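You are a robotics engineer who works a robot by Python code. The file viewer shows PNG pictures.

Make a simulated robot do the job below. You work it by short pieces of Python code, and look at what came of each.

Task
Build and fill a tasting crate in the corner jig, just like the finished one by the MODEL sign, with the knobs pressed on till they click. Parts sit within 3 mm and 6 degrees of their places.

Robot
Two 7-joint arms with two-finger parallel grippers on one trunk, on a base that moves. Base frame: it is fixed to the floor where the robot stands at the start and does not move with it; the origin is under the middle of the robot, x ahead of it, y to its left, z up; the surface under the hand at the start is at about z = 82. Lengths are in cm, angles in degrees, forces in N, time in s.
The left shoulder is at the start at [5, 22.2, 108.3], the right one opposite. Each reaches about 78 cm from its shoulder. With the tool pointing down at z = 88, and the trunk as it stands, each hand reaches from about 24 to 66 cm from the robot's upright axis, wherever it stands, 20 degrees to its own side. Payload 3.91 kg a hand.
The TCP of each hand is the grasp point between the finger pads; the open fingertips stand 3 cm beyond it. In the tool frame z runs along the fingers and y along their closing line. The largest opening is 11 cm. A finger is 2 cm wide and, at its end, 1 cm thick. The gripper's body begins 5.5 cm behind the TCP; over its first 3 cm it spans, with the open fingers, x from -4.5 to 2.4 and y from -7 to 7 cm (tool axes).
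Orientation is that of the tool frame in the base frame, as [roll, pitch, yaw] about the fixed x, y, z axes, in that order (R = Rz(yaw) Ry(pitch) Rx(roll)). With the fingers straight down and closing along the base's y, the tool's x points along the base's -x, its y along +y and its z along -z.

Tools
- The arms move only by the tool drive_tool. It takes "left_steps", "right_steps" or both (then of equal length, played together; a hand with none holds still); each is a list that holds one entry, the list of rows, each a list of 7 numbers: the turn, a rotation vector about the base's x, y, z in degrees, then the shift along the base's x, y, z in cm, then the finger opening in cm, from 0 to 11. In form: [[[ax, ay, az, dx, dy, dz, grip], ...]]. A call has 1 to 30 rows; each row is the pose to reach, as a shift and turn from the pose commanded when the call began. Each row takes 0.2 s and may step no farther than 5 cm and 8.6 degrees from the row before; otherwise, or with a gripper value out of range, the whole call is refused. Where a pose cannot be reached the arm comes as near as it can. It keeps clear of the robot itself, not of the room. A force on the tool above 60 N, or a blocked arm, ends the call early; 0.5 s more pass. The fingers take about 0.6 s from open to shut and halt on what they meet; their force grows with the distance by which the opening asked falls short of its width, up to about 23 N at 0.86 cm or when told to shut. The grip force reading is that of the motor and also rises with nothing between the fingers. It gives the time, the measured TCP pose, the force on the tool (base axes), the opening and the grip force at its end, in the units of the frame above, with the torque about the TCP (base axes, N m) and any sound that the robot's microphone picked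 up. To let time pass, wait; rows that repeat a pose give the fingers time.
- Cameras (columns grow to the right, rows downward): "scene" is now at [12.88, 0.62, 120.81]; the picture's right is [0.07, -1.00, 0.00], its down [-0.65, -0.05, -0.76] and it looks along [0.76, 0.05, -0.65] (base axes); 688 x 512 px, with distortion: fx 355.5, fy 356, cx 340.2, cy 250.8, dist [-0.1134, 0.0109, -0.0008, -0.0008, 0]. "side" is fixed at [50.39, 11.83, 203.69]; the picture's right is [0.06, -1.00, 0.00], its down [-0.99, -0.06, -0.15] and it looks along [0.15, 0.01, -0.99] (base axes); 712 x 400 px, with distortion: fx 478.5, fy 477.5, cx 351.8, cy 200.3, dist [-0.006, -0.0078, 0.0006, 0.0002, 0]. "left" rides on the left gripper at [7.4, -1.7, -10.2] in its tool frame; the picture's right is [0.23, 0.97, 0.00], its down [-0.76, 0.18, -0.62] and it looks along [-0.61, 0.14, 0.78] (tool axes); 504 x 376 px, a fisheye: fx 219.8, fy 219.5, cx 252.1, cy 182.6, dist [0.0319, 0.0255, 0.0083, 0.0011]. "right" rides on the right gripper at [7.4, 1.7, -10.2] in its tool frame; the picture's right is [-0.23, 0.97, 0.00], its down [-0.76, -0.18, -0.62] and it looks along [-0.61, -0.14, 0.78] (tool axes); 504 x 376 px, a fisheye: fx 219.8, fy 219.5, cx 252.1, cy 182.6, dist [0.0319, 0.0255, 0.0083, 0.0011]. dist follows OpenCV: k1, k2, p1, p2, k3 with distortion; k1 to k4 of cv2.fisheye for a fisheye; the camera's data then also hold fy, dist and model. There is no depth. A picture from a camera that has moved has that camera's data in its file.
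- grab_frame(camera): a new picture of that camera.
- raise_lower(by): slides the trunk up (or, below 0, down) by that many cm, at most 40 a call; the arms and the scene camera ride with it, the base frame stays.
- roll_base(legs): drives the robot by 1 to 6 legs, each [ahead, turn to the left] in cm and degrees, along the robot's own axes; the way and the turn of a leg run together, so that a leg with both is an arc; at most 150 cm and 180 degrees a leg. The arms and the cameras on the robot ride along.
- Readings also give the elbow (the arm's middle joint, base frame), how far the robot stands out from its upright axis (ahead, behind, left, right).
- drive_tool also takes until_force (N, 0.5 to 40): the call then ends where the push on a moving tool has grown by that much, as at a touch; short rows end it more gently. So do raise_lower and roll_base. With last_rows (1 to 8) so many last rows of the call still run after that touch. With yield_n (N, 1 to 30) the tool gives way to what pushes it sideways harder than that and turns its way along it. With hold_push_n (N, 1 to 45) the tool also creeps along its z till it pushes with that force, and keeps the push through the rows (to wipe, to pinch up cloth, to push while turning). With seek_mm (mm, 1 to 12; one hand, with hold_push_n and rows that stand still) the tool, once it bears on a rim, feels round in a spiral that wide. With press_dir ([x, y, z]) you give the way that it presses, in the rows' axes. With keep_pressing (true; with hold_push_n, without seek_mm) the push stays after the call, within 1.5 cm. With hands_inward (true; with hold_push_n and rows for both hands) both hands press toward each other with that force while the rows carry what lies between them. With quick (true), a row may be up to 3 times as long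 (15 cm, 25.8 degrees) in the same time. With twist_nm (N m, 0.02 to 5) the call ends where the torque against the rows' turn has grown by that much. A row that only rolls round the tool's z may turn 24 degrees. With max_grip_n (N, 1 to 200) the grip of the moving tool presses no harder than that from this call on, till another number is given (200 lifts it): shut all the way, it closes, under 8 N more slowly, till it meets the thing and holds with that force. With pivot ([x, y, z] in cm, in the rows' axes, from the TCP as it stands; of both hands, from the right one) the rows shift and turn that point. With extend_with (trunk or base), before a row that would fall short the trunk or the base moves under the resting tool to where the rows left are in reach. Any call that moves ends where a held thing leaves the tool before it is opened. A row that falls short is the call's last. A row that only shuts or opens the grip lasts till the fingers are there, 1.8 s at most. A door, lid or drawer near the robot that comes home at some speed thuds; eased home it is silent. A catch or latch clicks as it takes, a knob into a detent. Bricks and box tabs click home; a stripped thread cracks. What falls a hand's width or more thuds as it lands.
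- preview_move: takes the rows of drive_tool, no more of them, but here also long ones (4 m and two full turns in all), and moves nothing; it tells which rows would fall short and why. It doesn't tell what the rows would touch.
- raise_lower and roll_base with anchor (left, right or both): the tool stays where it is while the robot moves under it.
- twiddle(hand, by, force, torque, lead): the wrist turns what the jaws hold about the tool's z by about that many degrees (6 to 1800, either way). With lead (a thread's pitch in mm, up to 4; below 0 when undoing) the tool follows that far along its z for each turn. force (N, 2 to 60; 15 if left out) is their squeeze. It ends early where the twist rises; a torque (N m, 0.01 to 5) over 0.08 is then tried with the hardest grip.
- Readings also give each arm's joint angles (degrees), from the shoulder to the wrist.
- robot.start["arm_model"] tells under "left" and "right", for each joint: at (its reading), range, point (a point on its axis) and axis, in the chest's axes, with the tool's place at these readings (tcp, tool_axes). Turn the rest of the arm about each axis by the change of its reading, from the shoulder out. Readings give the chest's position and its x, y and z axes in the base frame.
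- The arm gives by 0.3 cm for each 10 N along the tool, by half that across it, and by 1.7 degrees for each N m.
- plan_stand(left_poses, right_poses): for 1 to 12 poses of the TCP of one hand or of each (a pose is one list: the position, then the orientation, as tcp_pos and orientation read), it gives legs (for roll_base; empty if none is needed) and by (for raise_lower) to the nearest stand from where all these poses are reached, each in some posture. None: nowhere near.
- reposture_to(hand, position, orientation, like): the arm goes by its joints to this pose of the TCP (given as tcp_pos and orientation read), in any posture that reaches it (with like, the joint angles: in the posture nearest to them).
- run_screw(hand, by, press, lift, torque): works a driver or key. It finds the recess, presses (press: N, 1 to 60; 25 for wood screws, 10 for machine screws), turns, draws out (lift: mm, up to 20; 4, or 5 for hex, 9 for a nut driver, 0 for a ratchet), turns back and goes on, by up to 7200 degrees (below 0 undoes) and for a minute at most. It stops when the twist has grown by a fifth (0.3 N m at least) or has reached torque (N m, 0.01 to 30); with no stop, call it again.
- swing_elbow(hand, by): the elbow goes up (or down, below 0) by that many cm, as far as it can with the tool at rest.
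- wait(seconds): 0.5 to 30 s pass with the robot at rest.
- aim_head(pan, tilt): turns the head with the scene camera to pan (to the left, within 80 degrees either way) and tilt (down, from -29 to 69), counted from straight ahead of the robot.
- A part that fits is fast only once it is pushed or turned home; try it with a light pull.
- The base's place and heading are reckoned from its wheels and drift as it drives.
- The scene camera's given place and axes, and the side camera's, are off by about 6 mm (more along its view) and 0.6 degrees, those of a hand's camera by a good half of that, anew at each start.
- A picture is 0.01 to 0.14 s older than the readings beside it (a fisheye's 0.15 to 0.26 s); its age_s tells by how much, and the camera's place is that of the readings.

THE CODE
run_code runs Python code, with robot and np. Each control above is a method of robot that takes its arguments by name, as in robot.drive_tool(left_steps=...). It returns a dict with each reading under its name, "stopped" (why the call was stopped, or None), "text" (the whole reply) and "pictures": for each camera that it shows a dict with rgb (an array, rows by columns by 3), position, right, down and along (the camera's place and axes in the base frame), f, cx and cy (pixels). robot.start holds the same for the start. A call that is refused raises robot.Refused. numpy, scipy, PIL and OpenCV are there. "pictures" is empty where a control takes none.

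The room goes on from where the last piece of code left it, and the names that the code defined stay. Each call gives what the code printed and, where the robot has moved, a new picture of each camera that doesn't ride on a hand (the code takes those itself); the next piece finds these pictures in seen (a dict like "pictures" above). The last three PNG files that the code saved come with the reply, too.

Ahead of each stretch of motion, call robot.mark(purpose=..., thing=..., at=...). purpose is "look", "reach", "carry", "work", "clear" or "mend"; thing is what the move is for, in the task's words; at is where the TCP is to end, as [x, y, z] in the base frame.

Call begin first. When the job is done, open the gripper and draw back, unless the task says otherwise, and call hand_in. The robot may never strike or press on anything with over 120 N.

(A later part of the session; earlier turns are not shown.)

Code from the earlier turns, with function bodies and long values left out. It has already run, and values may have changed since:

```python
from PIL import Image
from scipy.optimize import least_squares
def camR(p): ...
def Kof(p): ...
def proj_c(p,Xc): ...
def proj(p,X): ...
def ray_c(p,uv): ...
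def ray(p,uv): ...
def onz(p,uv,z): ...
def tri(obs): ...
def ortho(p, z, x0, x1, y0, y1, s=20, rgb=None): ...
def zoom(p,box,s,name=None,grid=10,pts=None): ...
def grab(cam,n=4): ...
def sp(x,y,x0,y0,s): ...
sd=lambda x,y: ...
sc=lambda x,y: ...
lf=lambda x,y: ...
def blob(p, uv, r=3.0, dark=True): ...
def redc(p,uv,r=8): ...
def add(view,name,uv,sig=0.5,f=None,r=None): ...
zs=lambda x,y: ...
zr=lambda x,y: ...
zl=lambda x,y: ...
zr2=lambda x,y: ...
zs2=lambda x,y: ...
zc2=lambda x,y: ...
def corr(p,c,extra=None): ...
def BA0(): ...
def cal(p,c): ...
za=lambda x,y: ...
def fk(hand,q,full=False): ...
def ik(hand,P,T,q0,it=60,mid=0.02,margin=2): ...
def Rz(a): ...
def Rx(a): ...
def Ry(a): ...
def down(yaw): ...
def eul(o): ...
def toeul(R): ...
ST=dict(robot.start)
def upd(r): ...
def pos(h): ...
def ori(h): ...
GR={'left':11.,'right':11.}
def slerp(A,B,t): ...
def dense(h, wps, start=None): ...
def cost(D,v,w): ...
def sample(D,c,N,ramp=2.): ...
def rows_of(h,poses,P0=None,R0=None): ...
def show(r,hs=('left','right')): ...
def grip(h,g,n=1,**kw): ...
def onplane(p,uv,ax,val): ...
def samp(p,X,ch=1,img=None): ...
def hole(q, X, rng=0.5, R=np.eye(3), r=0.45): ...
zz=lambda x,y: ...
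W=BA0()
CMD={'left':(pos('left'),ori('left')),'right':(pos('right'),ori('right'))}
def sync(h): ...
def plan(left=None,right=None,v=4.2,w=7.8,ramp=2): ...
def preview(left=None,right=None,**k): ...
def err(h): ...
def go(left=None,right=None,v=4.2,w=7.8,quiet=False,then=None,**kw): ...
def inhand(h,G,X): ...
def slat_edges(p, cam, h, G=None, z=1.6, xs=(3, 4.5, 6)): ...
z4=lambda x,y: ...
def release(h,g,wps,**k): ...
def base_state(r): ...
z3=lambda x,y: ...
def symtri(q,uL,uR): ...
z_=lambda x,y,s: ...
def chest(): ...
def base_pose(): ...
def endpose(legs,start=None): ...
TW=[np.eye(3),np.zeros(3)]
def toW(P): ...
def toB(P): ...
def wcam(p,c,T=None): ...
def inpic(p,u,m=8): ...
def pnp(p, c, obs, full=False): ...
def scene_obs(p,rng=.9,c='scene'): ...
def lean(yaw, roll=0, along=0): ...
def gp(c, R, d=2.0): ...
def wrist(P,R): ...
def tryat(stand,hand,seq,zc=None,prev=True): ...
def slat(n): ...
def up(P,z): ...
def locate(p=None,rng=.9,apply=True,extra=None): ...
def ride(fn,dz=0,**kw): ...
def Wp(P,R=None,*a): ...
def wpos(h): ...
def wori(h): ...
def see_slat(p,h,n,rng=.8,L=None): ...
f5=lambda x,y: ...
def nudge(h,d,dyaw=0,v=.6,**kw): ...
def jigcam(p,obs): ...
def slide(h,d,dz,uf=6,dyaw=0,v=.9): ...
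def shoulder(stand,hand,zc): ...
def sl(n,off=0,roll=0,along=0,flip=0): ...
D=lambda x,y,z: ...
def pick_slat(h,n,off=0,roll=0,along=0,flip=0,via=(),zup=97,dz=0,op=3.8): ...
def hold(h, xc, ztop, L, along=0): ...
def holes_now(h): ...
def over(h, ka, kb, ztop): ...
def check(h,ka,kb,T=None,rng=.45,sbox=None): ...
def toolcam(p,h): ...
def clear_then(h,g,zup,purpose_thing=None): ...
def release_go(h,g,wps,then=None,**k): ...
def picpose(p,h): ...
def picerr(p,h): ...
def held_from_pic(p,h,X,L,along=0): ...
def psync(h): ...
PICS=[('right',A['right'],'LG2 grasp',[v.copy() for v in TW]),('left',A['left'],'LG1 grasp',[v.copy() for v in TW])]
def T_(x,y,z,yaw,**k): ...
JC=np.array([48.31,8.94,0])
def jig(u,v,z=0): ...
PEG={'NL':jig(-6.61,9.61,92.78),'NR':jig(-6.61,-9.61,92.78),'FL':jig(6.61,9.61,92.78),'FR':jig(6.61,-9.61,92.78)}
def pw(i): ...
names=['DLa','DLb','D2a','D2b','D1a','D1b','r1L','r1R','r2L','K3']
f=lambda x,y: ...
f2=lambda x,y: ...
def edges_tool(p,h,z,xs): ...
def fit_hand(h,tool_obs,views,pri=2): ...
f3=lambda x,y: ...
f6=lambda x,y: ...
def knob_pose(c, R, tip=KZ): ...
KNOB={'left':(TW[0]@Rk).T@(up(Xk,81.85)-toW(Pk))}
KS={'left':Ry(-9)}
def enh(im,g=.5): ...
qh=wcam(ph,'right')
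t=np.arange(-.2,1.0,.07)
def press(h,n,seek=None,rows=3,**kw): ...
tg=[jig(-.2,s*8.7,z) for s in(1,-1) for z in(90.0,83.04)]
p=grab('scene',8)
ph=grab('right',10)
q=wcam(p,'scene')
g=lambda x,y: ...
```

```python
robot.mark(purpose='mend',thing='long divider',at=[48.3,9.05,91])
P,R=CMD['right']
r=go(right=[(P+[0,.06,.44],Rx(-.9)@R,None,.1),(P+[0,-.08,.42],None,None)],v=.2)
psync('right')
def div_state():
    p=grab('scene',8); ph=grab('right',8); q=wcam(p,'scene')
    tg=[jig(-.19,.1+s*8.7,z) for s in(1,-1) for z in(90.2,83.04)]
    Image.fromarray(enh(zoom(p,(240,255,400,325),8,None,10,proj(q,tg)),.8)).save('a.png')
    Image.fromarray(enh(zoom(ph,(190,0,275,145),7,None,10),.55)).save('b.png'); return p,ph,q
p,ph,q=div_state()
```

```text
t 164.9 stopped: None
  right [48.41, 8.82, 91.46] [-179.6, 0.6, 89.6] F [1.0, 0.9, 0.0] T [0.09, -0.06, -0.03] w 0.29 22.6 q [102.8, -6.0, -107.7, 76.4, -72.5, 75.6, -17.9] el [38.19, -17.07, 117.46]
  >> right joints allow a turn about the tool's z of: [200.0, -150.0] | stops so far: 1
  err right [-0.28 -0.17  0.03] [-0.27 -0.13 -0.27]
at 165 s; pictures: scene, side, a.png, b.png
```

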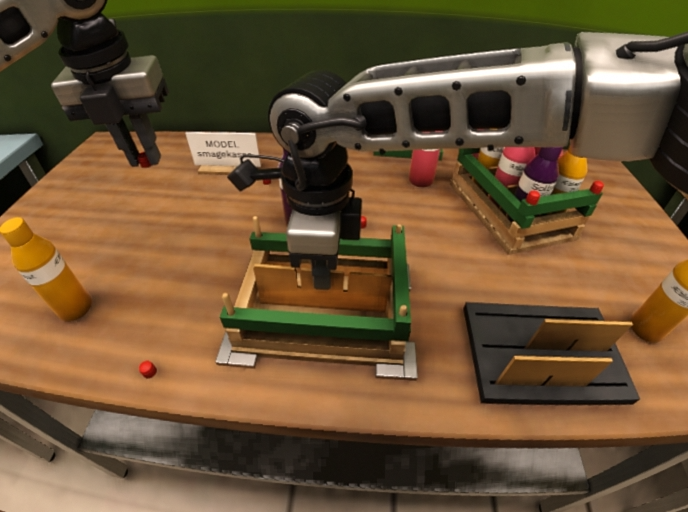

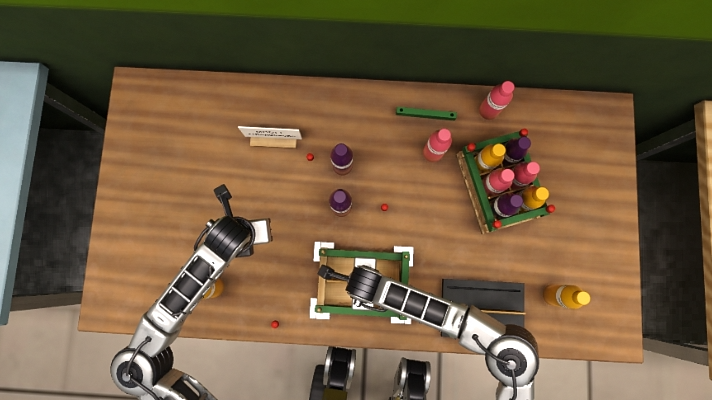

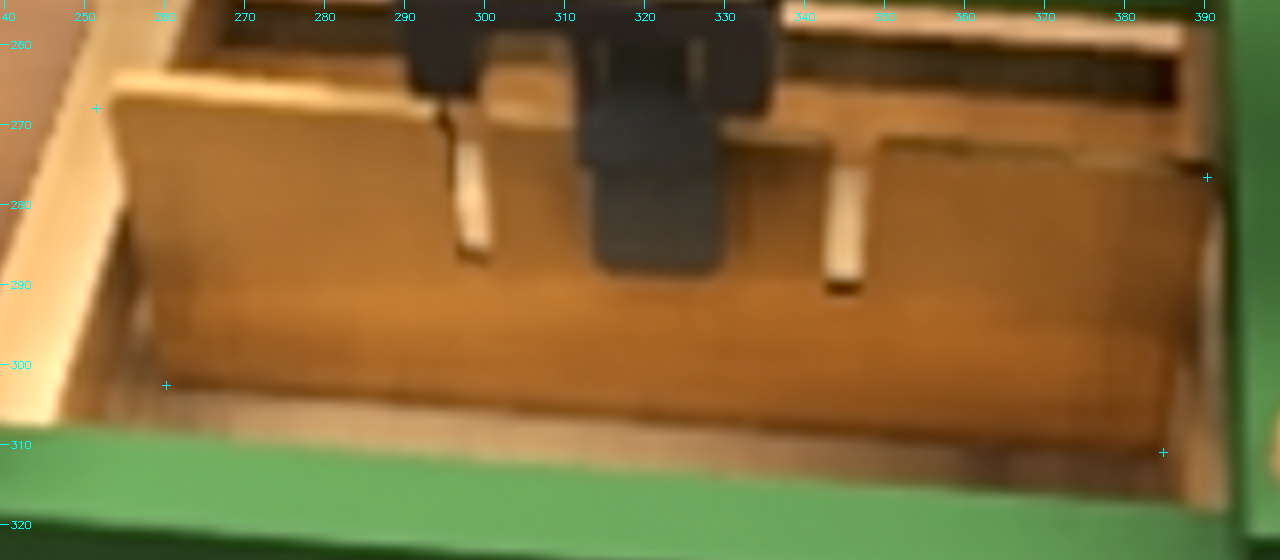

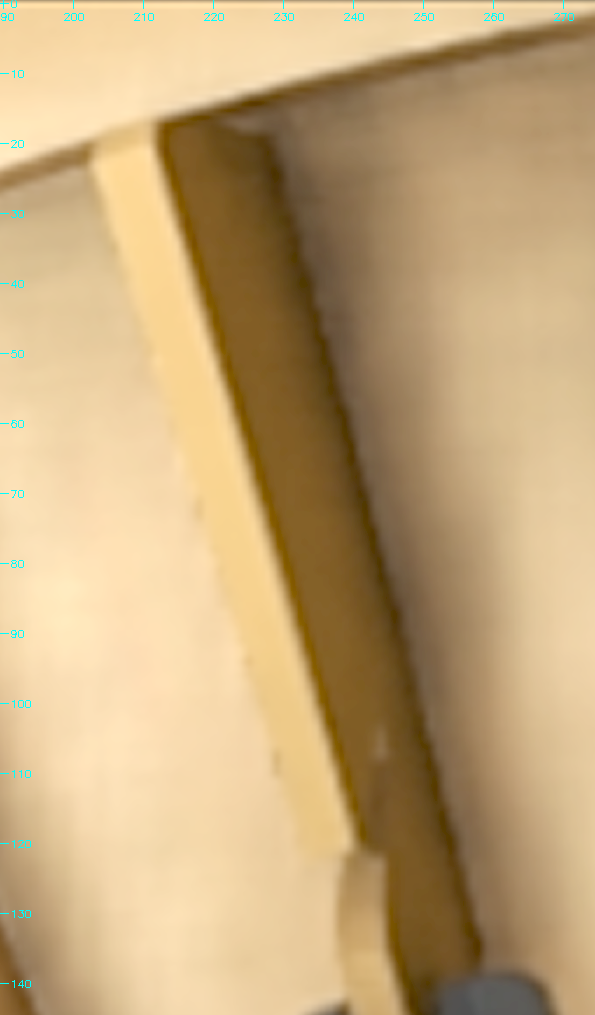

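```python
P,R=CMD['right']
r=go(right=[(P+[.04,.13,-.17],Rx(-1.0)@R,None,.05),(P+[.04,.13,-.8],None,None)],v=.12,until_force=4)
psync('right'); p,ph,q=div_state()
```

```text
t 167.0 stopped: stopped in row 8 (right hand): the force on the tool changed by as much as was asked; the commanded pose now lies on the row's line, as far along as the tool got
  right [48.45, 9.15, 90.81] [-179.5, 1.9, 89.6] F [0.1, 0.7, 0.3] T [-0.09, -0.03, -0.01] w 0.29 22.8 q [102.4, -7.4, -108.2, 74.7, -72.4, 76.6, -18.1] el [37.87, -16.26, 116.62]
  >> right joints allow a turn about the tool's z of: [200.0, -150.0] | stops so far: 1 | stopped in row 8 (right hand): the force on the tool changed by as much as was asked; the commanded pose now lies on the row's line, as far along as the tool got
  err right [0. 0. 0.] [0. 0. 0.]
at 167 s; pictures: scene, side, a.png, b.png
```

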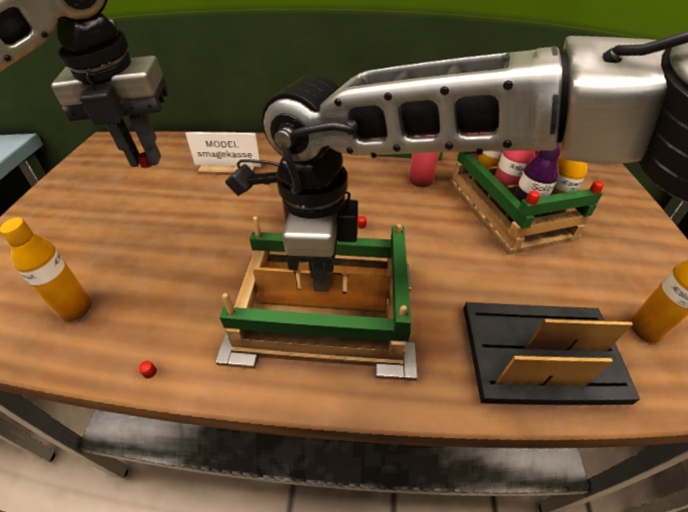

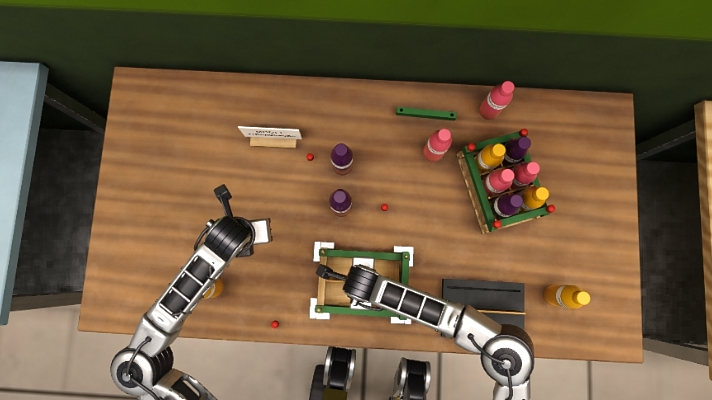

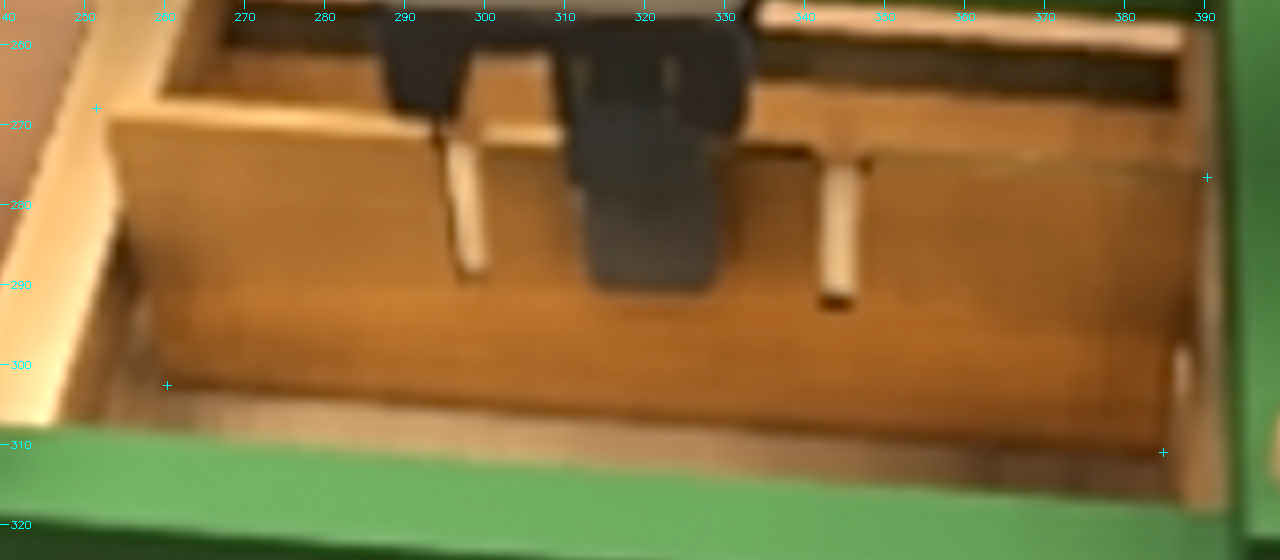

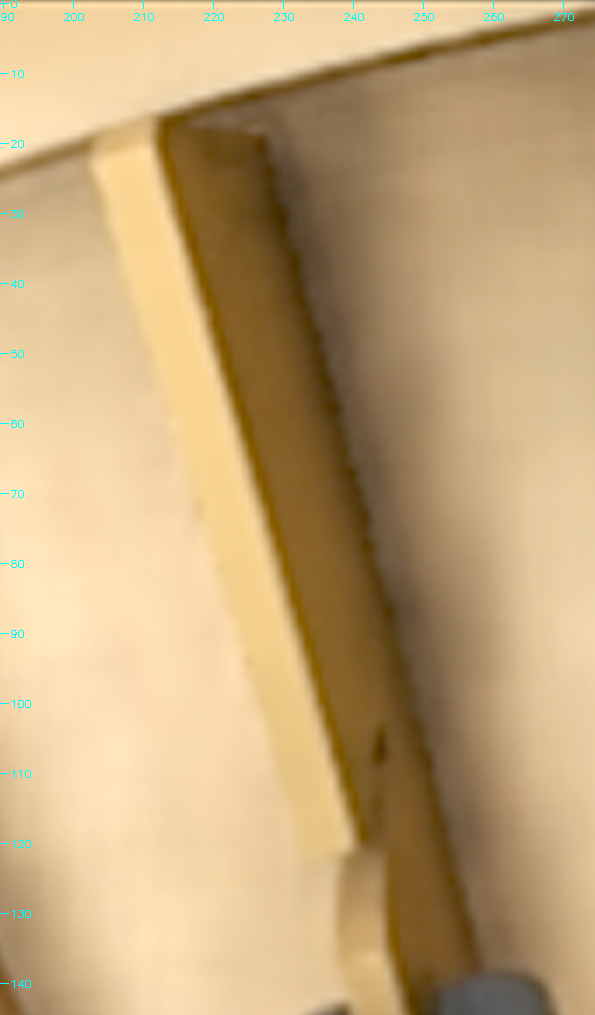

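```python
def knob_fit(h,p=None,name=None):
    p=grab(h) if p is None else p; q=toolcam(p,h); im=p['rgb'].astype(np.float32); S=KS[h]
    m=np.clip(((im[...,0]-1.9*im[...,1])-2)/8,0,1); c0=KNOB[h]; u0=proj(q,c0-S[:,2]*.8)[0]
    ys,xs=np.mgrid[0:m.shape[0],0:m.shape[1]]; m=m*(np.hypot(xs-u0[0],ys-u0[1])<22)
    a=np.linspace(0,2*np.pi,60); ring=np.c_[np.cos(a),np.sin(a),0*a]
    def sil(c): return proj(q,c+np.r_[ring*.88,ring*.88-[0,0,1.3],ring*.6-[0,0,1.55]]@S.T)
    vv=m.max(1)>.5; uu=m.max(0)>.5; box=np.array([np.where(uu)[0].min()-.5,np.where(uu)[0].max()+.5,np.where(vv)[0].min()-.5,np.where(vv)[0].max()+.5])
    def f_(x):
        s=sil(c0+S@np.array([x[0],x[1],0])); return np.array([s[:,0].min(),s[:,0].max(),s[:,1].min(),s[:,1].max()])-box
    s=least_squares(f_,[0,0]); print('knob shift in hand',s.x,'res',s.fun)
    if name: zoom(p,(int(u0[0])-45,int(u0[1])-45,int(u0[0])+45,int(u0[1])+45),8,name,20,sil(c0+S@np.array([*s.x,0]))[::6])
    return c0+S@np.array([s.x[0],0,0])
kf=knob_fit('left'); print(KNOB['left'],kf); KNOB['left']=(KNOB['left']+kf)/2*[1,0,1]
def knob_over(h,k,yaw,zb):
    R=down(yaw)@KS[h].T; return up(PEG[k],zb)-R@KNOB[h],R
psync('left')
r=clear_then('right',1.8,97,'long divider')
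P,R=knob_over('left','FR',0,93.6); print(P)
cD=np.array([43.4,-23.25,0])
Rw=[Wp((47,0,101),down(90),2.2,5),Wp((44,-19,100),down(90),2.2,4),Wp(up(cD,94.5),down(90),2.2)]
Lw=[Wp((56,20,102),R,None,6),Wp(P+[0,2,4],R,None,2),Wp(P+[0,0,1.2],R,None,1),Wp(P,R,None,1,.5)]
r=preview(Lw,Rw)
def knob_check(h,k):
    B={c:grab(c) for c in[h,'scene','side']}; Pp,Rp=picpose(B[h],h); Kb=toW(Pp)+TW[0]@Rp@KNOB[h]; print('knob bottom - peg (by pose)',Kb-PEG[k],picerr(B[h],h))
    q=wcam(B['scene'],'scene'); u=proj(q,PEG[k])[0].astype(int); ax=[up(PEG[k],z) for z in(91.8,92.78,Kb[2],Kb[2]+1.5)]
    zoom(B['scene'],(u[0]-30,u[1]-40,u[0]+30,u[1]+22),14,'a.png',10,proj(q,ax))
    qh=wcam(B[h],h); zoom(B[h],(200,80,310,190),8,'b.png',20,proj(qh,ax[:2]+[Kb])); return B
if 'every row' in r['text']:
    robot.mark(purpose='carry',thing='knob (left hand); right hand reaches for a short divider',at=[P[0],P[1],95.3])
    r=go(Lw,Rw); B=knob_check('left','FR')
    A=grab('right'); zoom(A,(140,0,400,240),4.6,'c.png',20,proj(wcam(A,'right'),[W[n] for n in names]))
```

```text
knob shift in hand [-0.15  0.02] res [-0.82  0.83 -0.75  0.81]
[-0.07 -0.03  3.48] [-0.21 -0.03  3.46]
t 168.7 stopped: None
  right [48.32, 8.92, 97.3] [-179.5, 1.8, 89.6] F [-0.6, -0.1, -0.4] T [0.01, -0.04, 0.02] w 1.81 0.0 q [108.2, -6.2, -103.1, 74.5, -68.4, 83.0, -19.0] el [37.15, -16.48, 119.84]
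  >> right joints allow a turn about the tool's z of: [210.0, -150.0] | stops so far: 1
  err [-0.25 -0.33  0.3 ] [ 0.01 -0.03 -0.11]
[54.5  -0.68 97.05]
12 rows: every row is in reach
t 171.4 stopped: None
  left [54.6, -0.81, 97.07] [179.9, -9.1, 0.1] F [-0.1, 0.1, -1.0] T [0.01, -0.01, -0.02] w 1.68 23.0 q [92.7, 12.8, -85.4, 83.5, 83.2, -93.2, -103.5] el [43.54, 26.96, 113.11]
  right [43.19, -23.73, 94.6] [180.0, -0.1, 89.7] F [-0.1, -0.2, -0.1] T [0.01, -0.02, 0.01] w 2.19 0.0 q [111.2, 56.3, -111.4, 115.0, -80.8, 81.8, -40.1] el [23.28, -44.12, 117.29]
  >> left joints allow a turn about the tool's z of: [60.0, -280.0] | right joints allow a turn about the tool's z of: [210.0, -130.0] | stops so far: 1
  err left [0.08 0.06 0.02] [-0.1  -0.1   0.37]
  err right [-0.12 -0.35  0.1 ] [ 0.1  -0.   -0.01]
knob bottom - peg (by pose) [0.1  0.03 0.8 ] (array([ 0.09,  0.04, -0.02]), array([-0.13, -0.17,  0.19]))
at 171 s; pictures: scene, side, a.png, b.png, c.png
```

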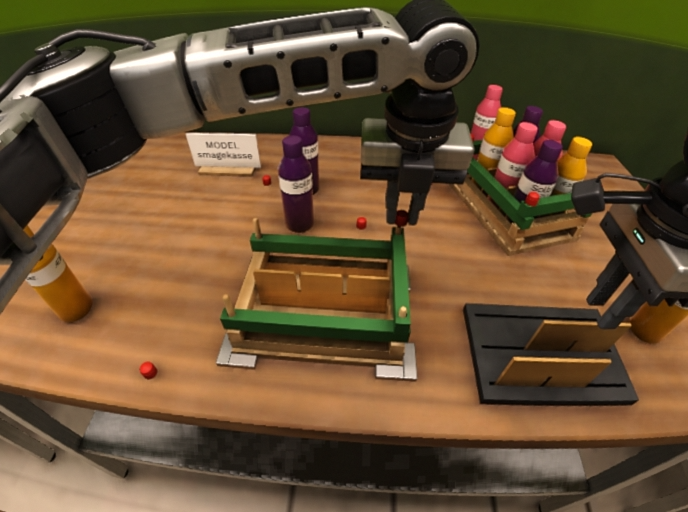

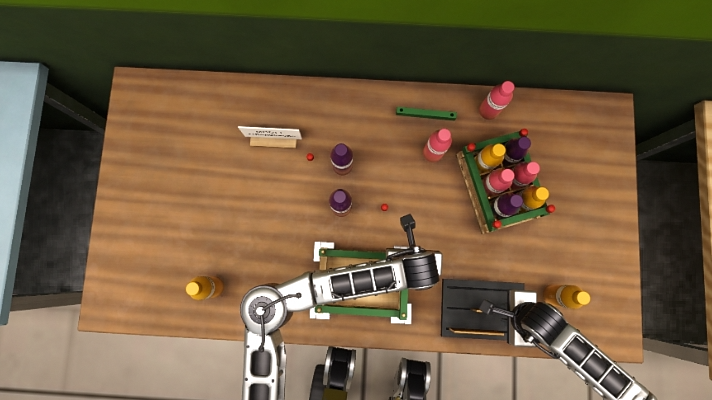

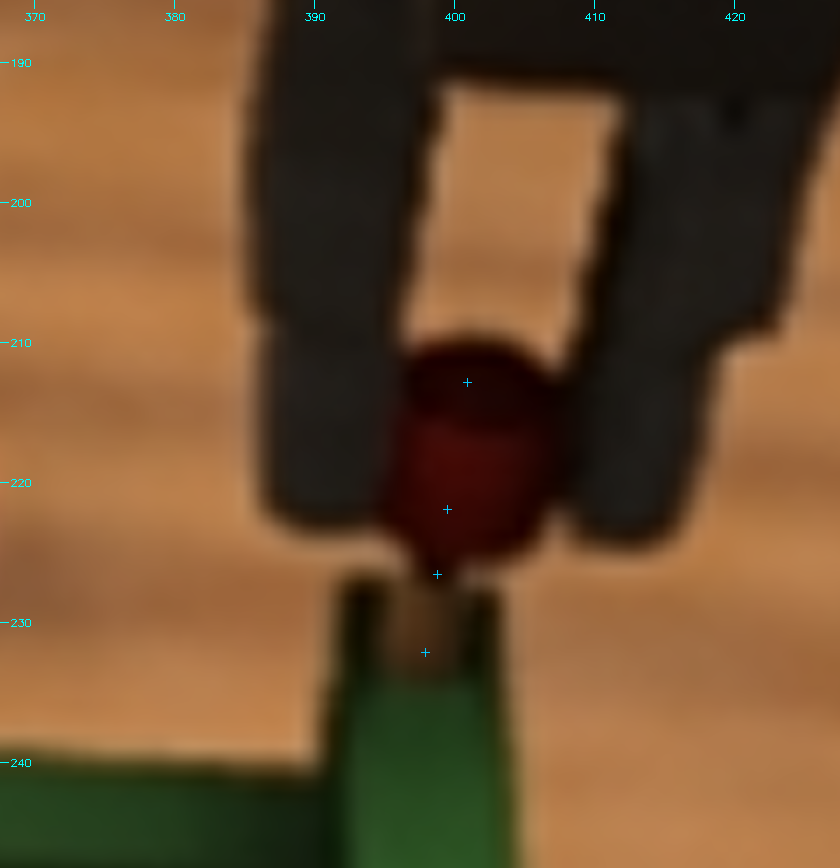

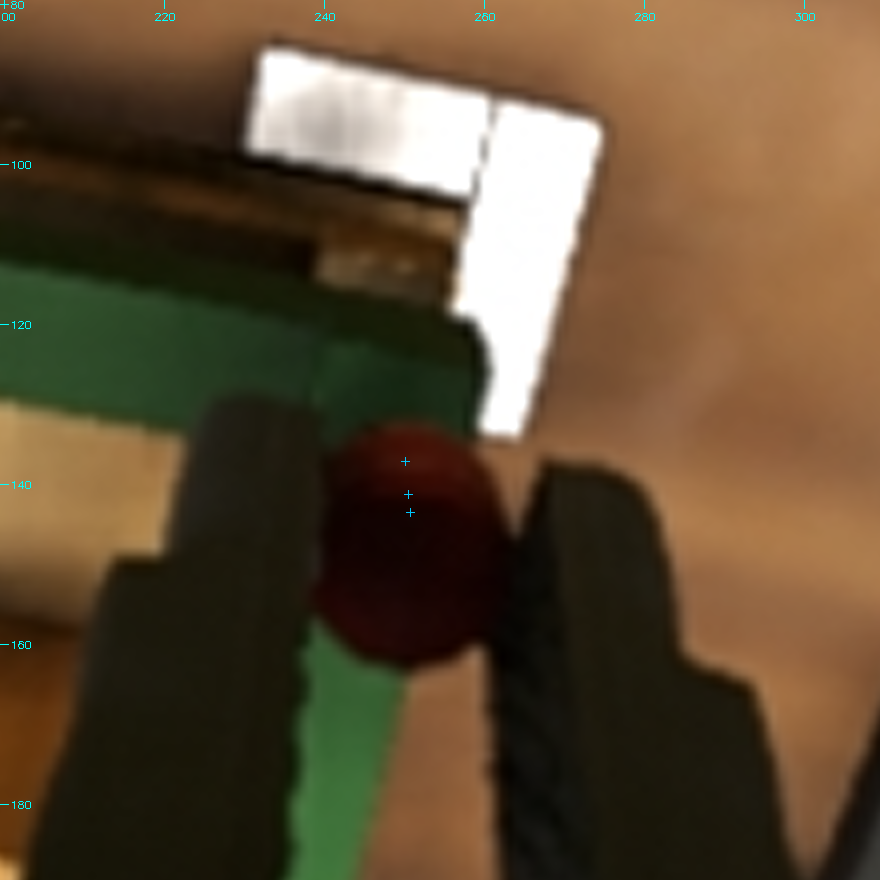

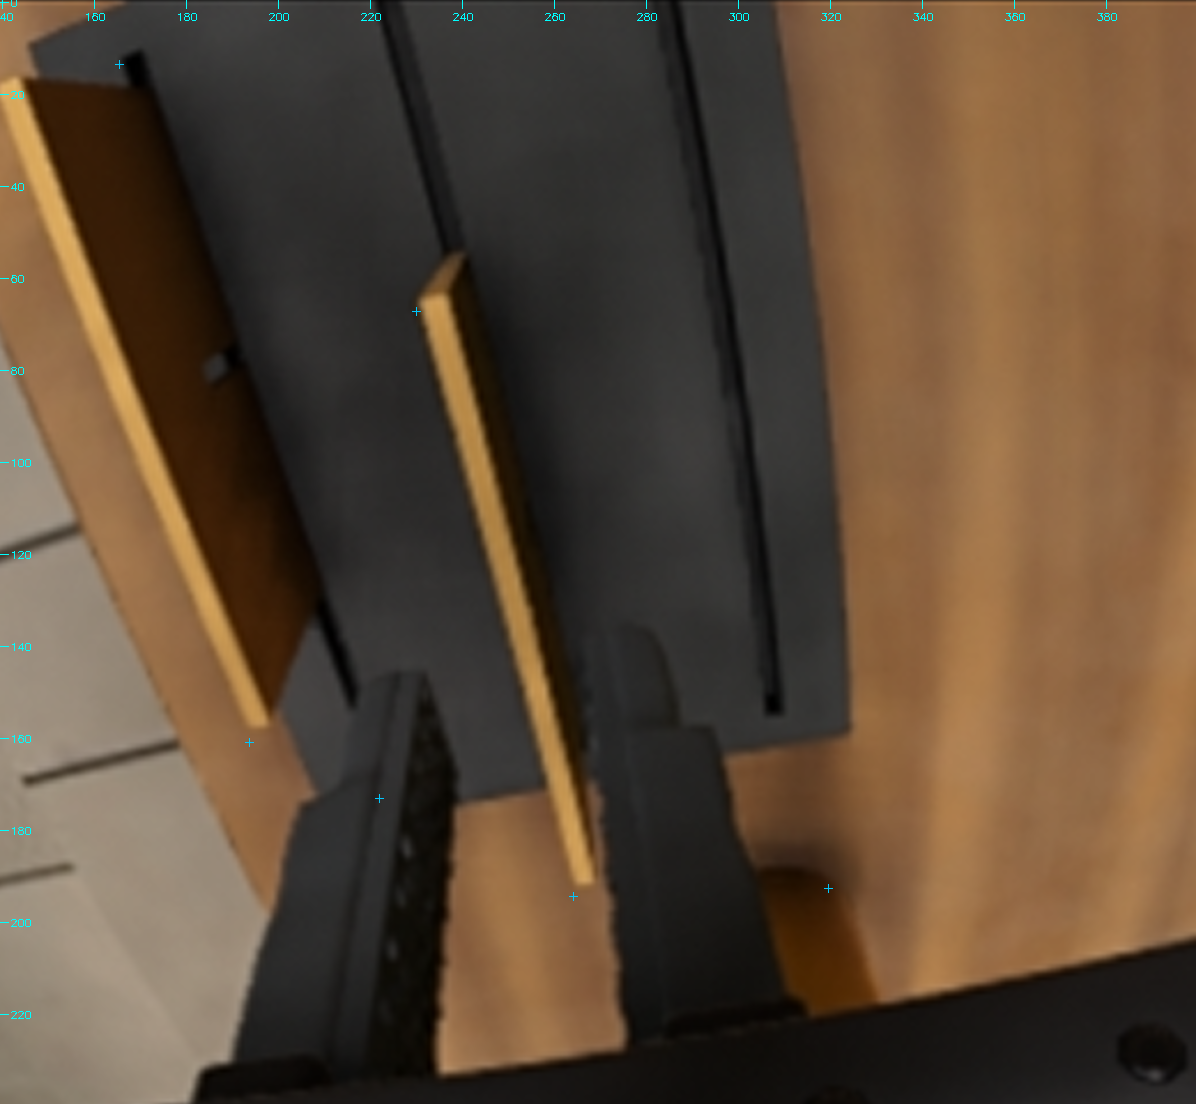

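```python
qh=wcam(B['left'],'left'); g=lambda x,y: sp(x,y,200,80,8)
print('SG1 end corners',onz(qh,[g(322,338),g(489,378)],91.8)-PEG['FR'],'LG1 far edge',onz(qh,[g(10,265),g(300,330)],89.6)-PEG['FR'], 'LG1 near edge',onz(qh,g(90,418),89.6)-PEG['FR'])
print('SG1 outer edge',onz(qh,[g(405,690),g(365,860)],91.8)-PEG['FR'])
q=wcam(A,'right'); pts=onz(q,[f(434,294),f(585,883)],89.4); print('D2',pts,np.linalg.norm(pts[0]-pts[1]),picerr(A,'right'))
print('D1',onz(q,[f(12,80),f(257,726)],89.4))
PICS.append(('right',A,'over D2',[v.copy() for v in TW]))
cD2=pts.mean(0); d=pts[0]-pts[1]; yD=np.degrees(np.arctan2(d[1],d[0])); eR=picerr(A,'right')[0]; print(cD2,yD)
```

```text
SG1 end corners [[ 1.05  1.06 -0.98]
 [ 1.01 -0.6  -0.98]] LG1 far edge [[ 0.63  4.44 -3.18]
 [ 0.54  1.22 -3.18]] LG1 near edge [[-0.91  3.29 -3.18]]
SG1 outer edge [[-2.44 -0.58 -0.98]
 [-4.55 -0.62 -0.98]]
D2 [[ 43.59 -17.6   89.4 ]
 [ 43.54 -28.97  89.4 ]] 11.36802945170525 (array([ 0.06, -0.16,  0.06]), array([ 0.31, -0.06, -0.01]))
D1 [[ 38.67 -12.67  89.4 ]
 [ 38.51 -23.98  89.4 ]]
[ 43.56 -23.29  89.4 ] 89.70664425384496
at 171 s; pictures: none, as the robot has not moved
```

```python
PD=up(cD2,90.4)-eR*[1,1,0]
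PL_,RL_=CMD['left']
r=go([(PL_+np.array([-.16,.21,-.35])@TW[0],RL_,None)],[Wp(PD+[0,0,2.5],down(yD),2.0,1),Wp(PD,down(yD),2.0)],v=1.5,then={'right':0})
robot.mark(purpose='work',thing='knob',at=[54.4,-.5,95.25])
z_hover=pos('left')[2]
r=nudge('left',[0,0,-1.6],v=.25,until_force=5)
B=knob_check('left','FR')
```

```text
t 173.2 stopped: None
  left [54.56, -0.59, 96.74] [179.9, -9.0, 0.0] F [-0.1, 0.7, 0.6] T [-0.01, -0.01, 0.02] w 1.68 23.3 q [92.4, 13.3, -85.5, 84.3, 83.0, -93.1, -103.2] el [43.4, 26.98, 112.73]
  right [43.3, -23.65, 90.52] [179.9, -0.1, 89.7] F [0.3, 0.2, -0.1] T [0.01, -0.03, 0.03] w 0.29 23.4 q [106.0, 55.7, -113.3, 115.0, -85.9, 77.0, -38.9] el [23.71, -44.43, 116.0]
  >> left joints allow a turn about the tool's z of: [60.0, -280.0] | right joints allow a turn about the tool's z of: [210.0, -130.0] | stops so far: 1
  err left [0.2  0.07 0.04] [-0.1   0.    0.27]
  err right [-0.11 -0.39  0.12] [ 0.1  -0.1   0.28]
t 175.4 stopped: stopped in row 9 (left hand): the force on the tool changed by as much as was asked; the commanded pose now lies on the row's line, as far along as the tool got
  left [54.58, -0.6, 95.58] [179.9, -9.0, 0.0] F [-0.3, 0.4, 0.3] T [0.01, -0.04, 0.01] w 1.68 22.4 q [91.1, 13.4, -86.1, 84.6, 81.9, -92.1, -103.0] el [43.56, 27.0, 112.39]
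  >> left joints allow a turn about the tool's z of: [70.0, -280.0] | stops so far: 1 | stopped in row 9 (left hand): the force on the tool changed by as much as was asked; the commanded pose now lies on the row's line, as far along as the tool got
  err left [0. 0. 0.] [0. 0. 0.]
knob bottom - peg (by pose) [-0.07  0.22 -0.72] (array([-0.13, -0.04, -0.07]), array([-0.04, -0.03, -0.16]))
at 175 s; pictures: scene, side, a.png, b.png
```

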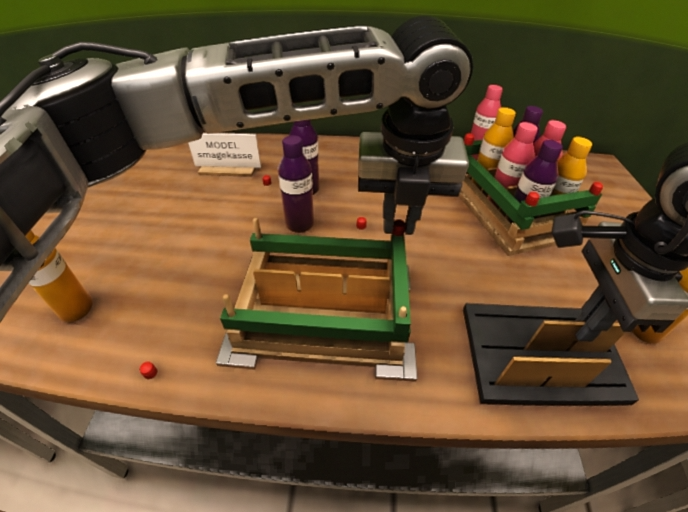

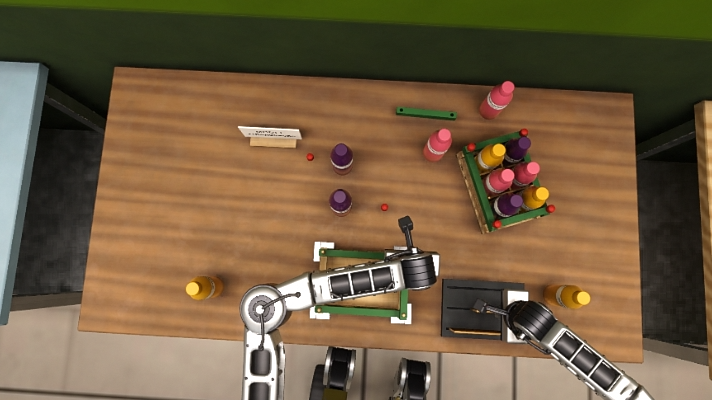

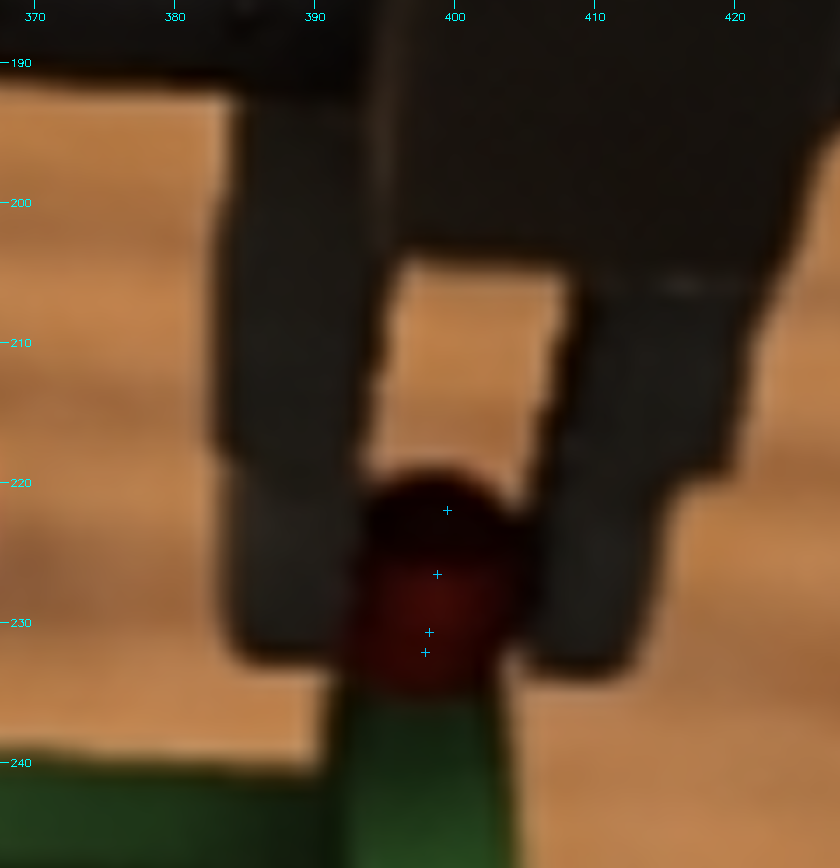

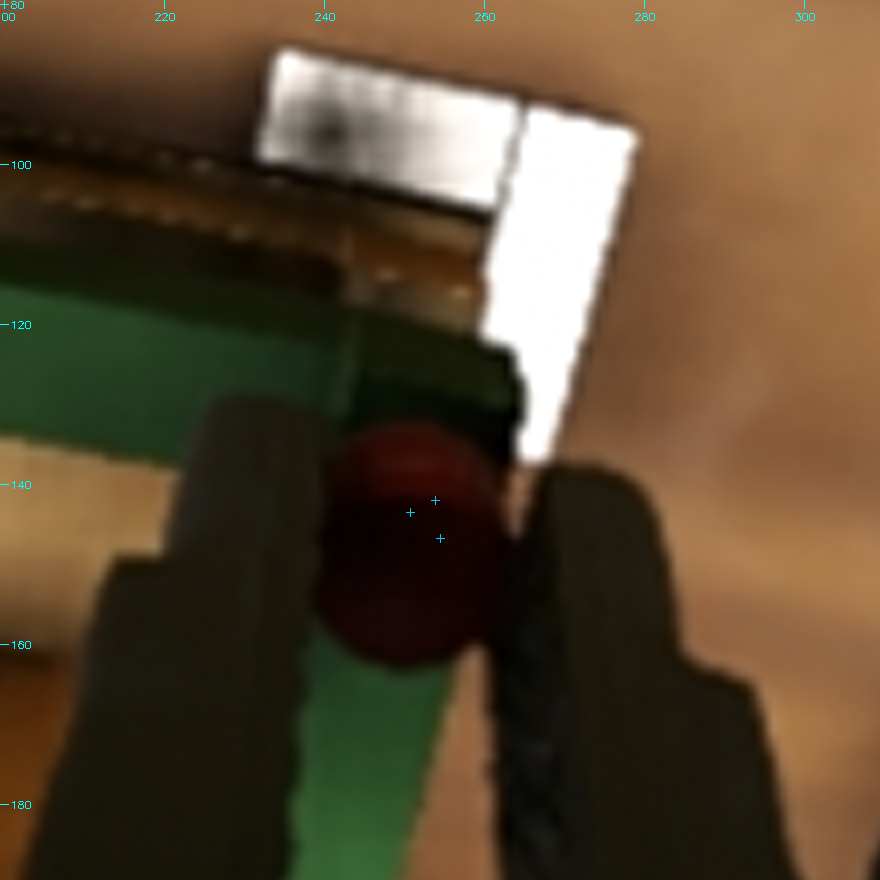

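```python
psync('left')
r=nudge('left',[0,0,-1.1],v=.15,until_force=22); print(r['text'][-400:]); print([k for k in r if k not in ST or 'sound' in k])
B=knob_check('left','FR')
```

```text
t 177.7 stopped: None
  left [54.52, -0.53, 95.2] [179.6, -9.6, 0.0] F [1.4, -0.5, 11.4] T [0.0, -0.04, 0.03] w 1.69 23.0 q [90.6, 13.6, -86.2, 85.1, 81.0, -91.5, -102.6] el [43.91, 26.92, 111.96]
  >> left joints allow a turn about the tool's z of: [70.0, -280.0] | heard: snap | stops so far: 1
  err left [0.07 0.11 0.79] [-0.26 -0.57  0.11]

right_elbow: [23.84, -44.32, 115.54]
left joints allow a turn about the tool's z of: [70.0, -280.0]
trunk travel left (down, up): [-35.7, 12.6]
robot x, y, heading: [6.22, 3.99, -6.3]
stands out: [56.3, 29.3, 33.1, 52.7]
chest position: [6.26, 3.87, 111.45]
chest axes: [[0.994, -0.1098, 0.0007], [0.1098, 0.994, 0.0], [-0.0007, 0.0001, 1.0]]
head pan, tilt: [10.1, 45.0]
heard: snap
stops so far: 1
[]
knob bottom - peg (by pose) [ 0.04  0.29 -1.04] (array([0.08, 0.08, 0.77]), array([-0.26, -0.55,  0.07]))
at 178 s; pictures: scene, side, a.png, b.png
```

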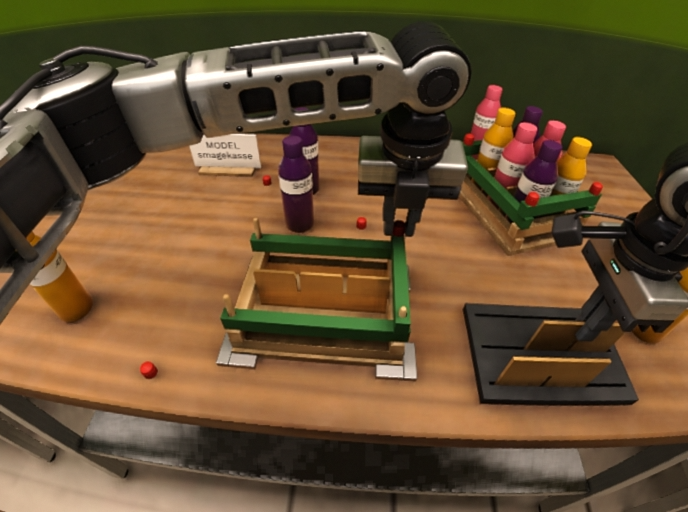

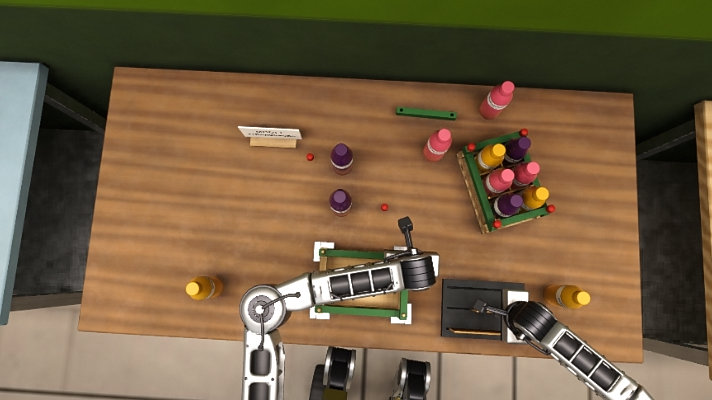

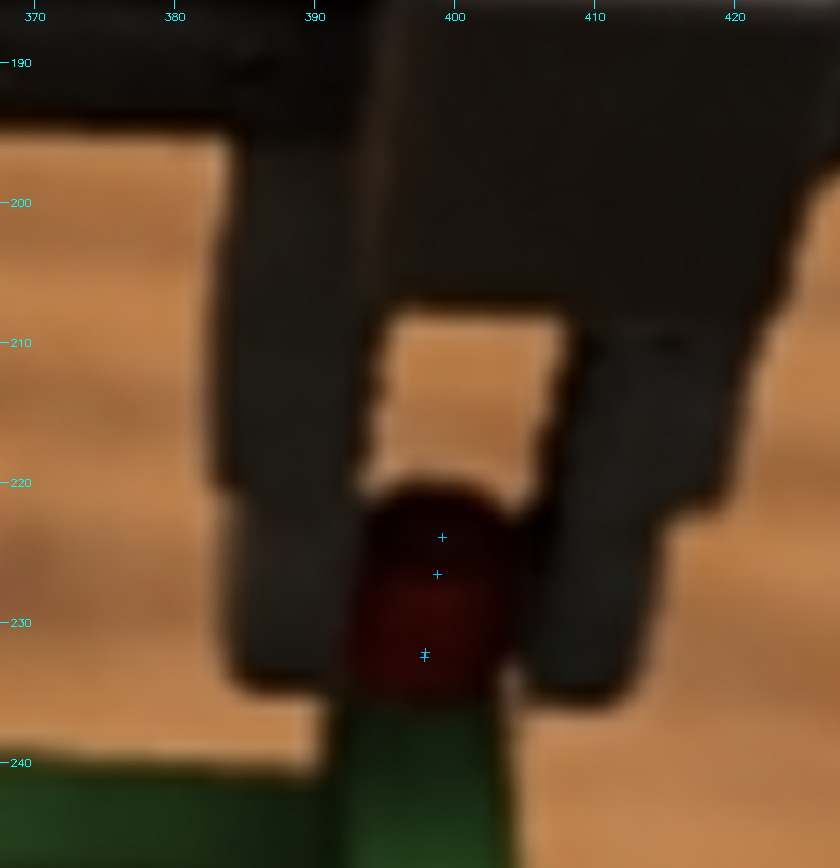

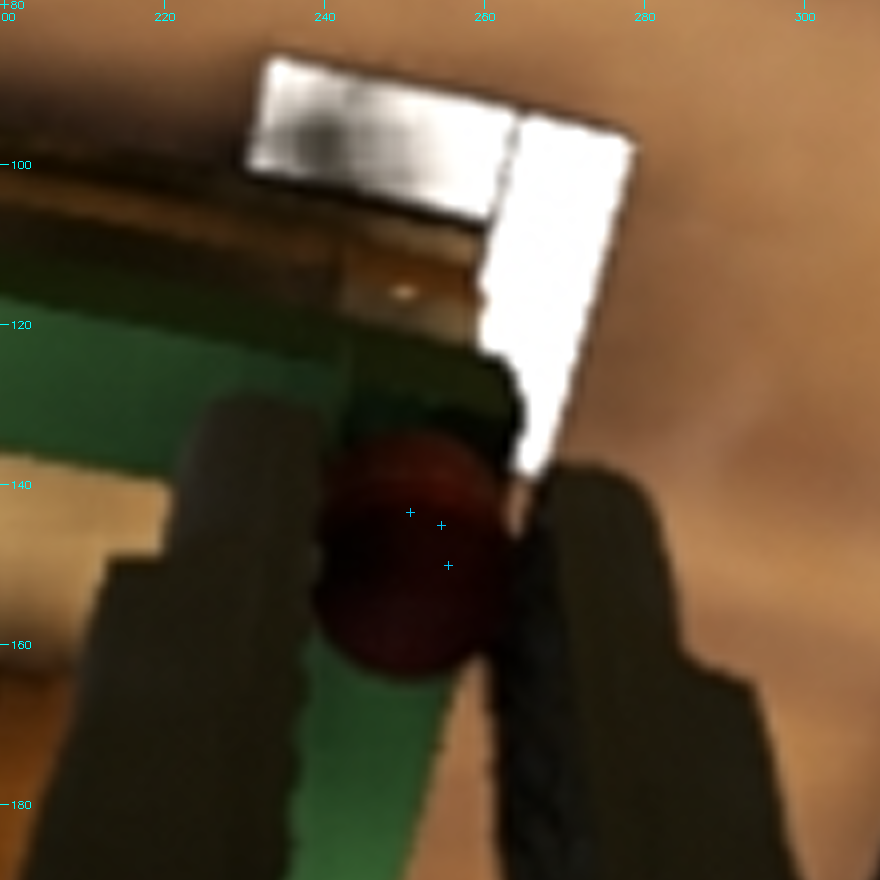

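```python
def pull(h,dz):
    rows=[[0,0,0,0,0,dz*k,GR[h]] for k in(.4,.75,1,1,1,1)]
    r=upd(robot.drive_tool(**{h+'_steps':[rows]})); CMD[h]=(CMD[h][0]+[0,0,dz],CMD[h][1]); show(r,[h]); print([l for l in r['text'].split('\n') if 'mean' in l or 'force' in l]); return r
r=pull('left',1.0); print(err('left'))
B=knob_check('left','FR')
```

```text
t 179.0 stopped: None
  left [54.51, -0.39, 95.37] [179.8, -9.0, 0.0] F [-0.9, -0.5, -3.8] T [-0.04, -0.05, 0.0] w 1.69 23.1 q [90.7, 13.6, -86.0, 84.8, 81.6, -92.0, -103.0] el [43.57, 27.09, 112.32]
  >> left joints allow a turn about the tool's z of: [70.0, -280.0] | stops so far: 1
['left_force: [-0.9, -0.5, -3.8]', 'left_mean force: [0.38, -0.1, -2.76]', 'left_grip_force: 23.1', 'right_force: [-0.2, 0.7, -0.5]', 'right_mean force: [0.29, -0.03, -0.14]', 'right_grip_force: 23.0']
(array([ 0.06,  0.25, -0.04]), array([-0.06,  0.03,  0.14]))
knob bottom - peg (by pose) [ 0.16  0.31 -1.05] (array([ 0.23,  0.09, -0.23]), array([-0.08, -0.06,  0.1 ]))
at 179 s; pictures: scene, side, a.png, b.png
```

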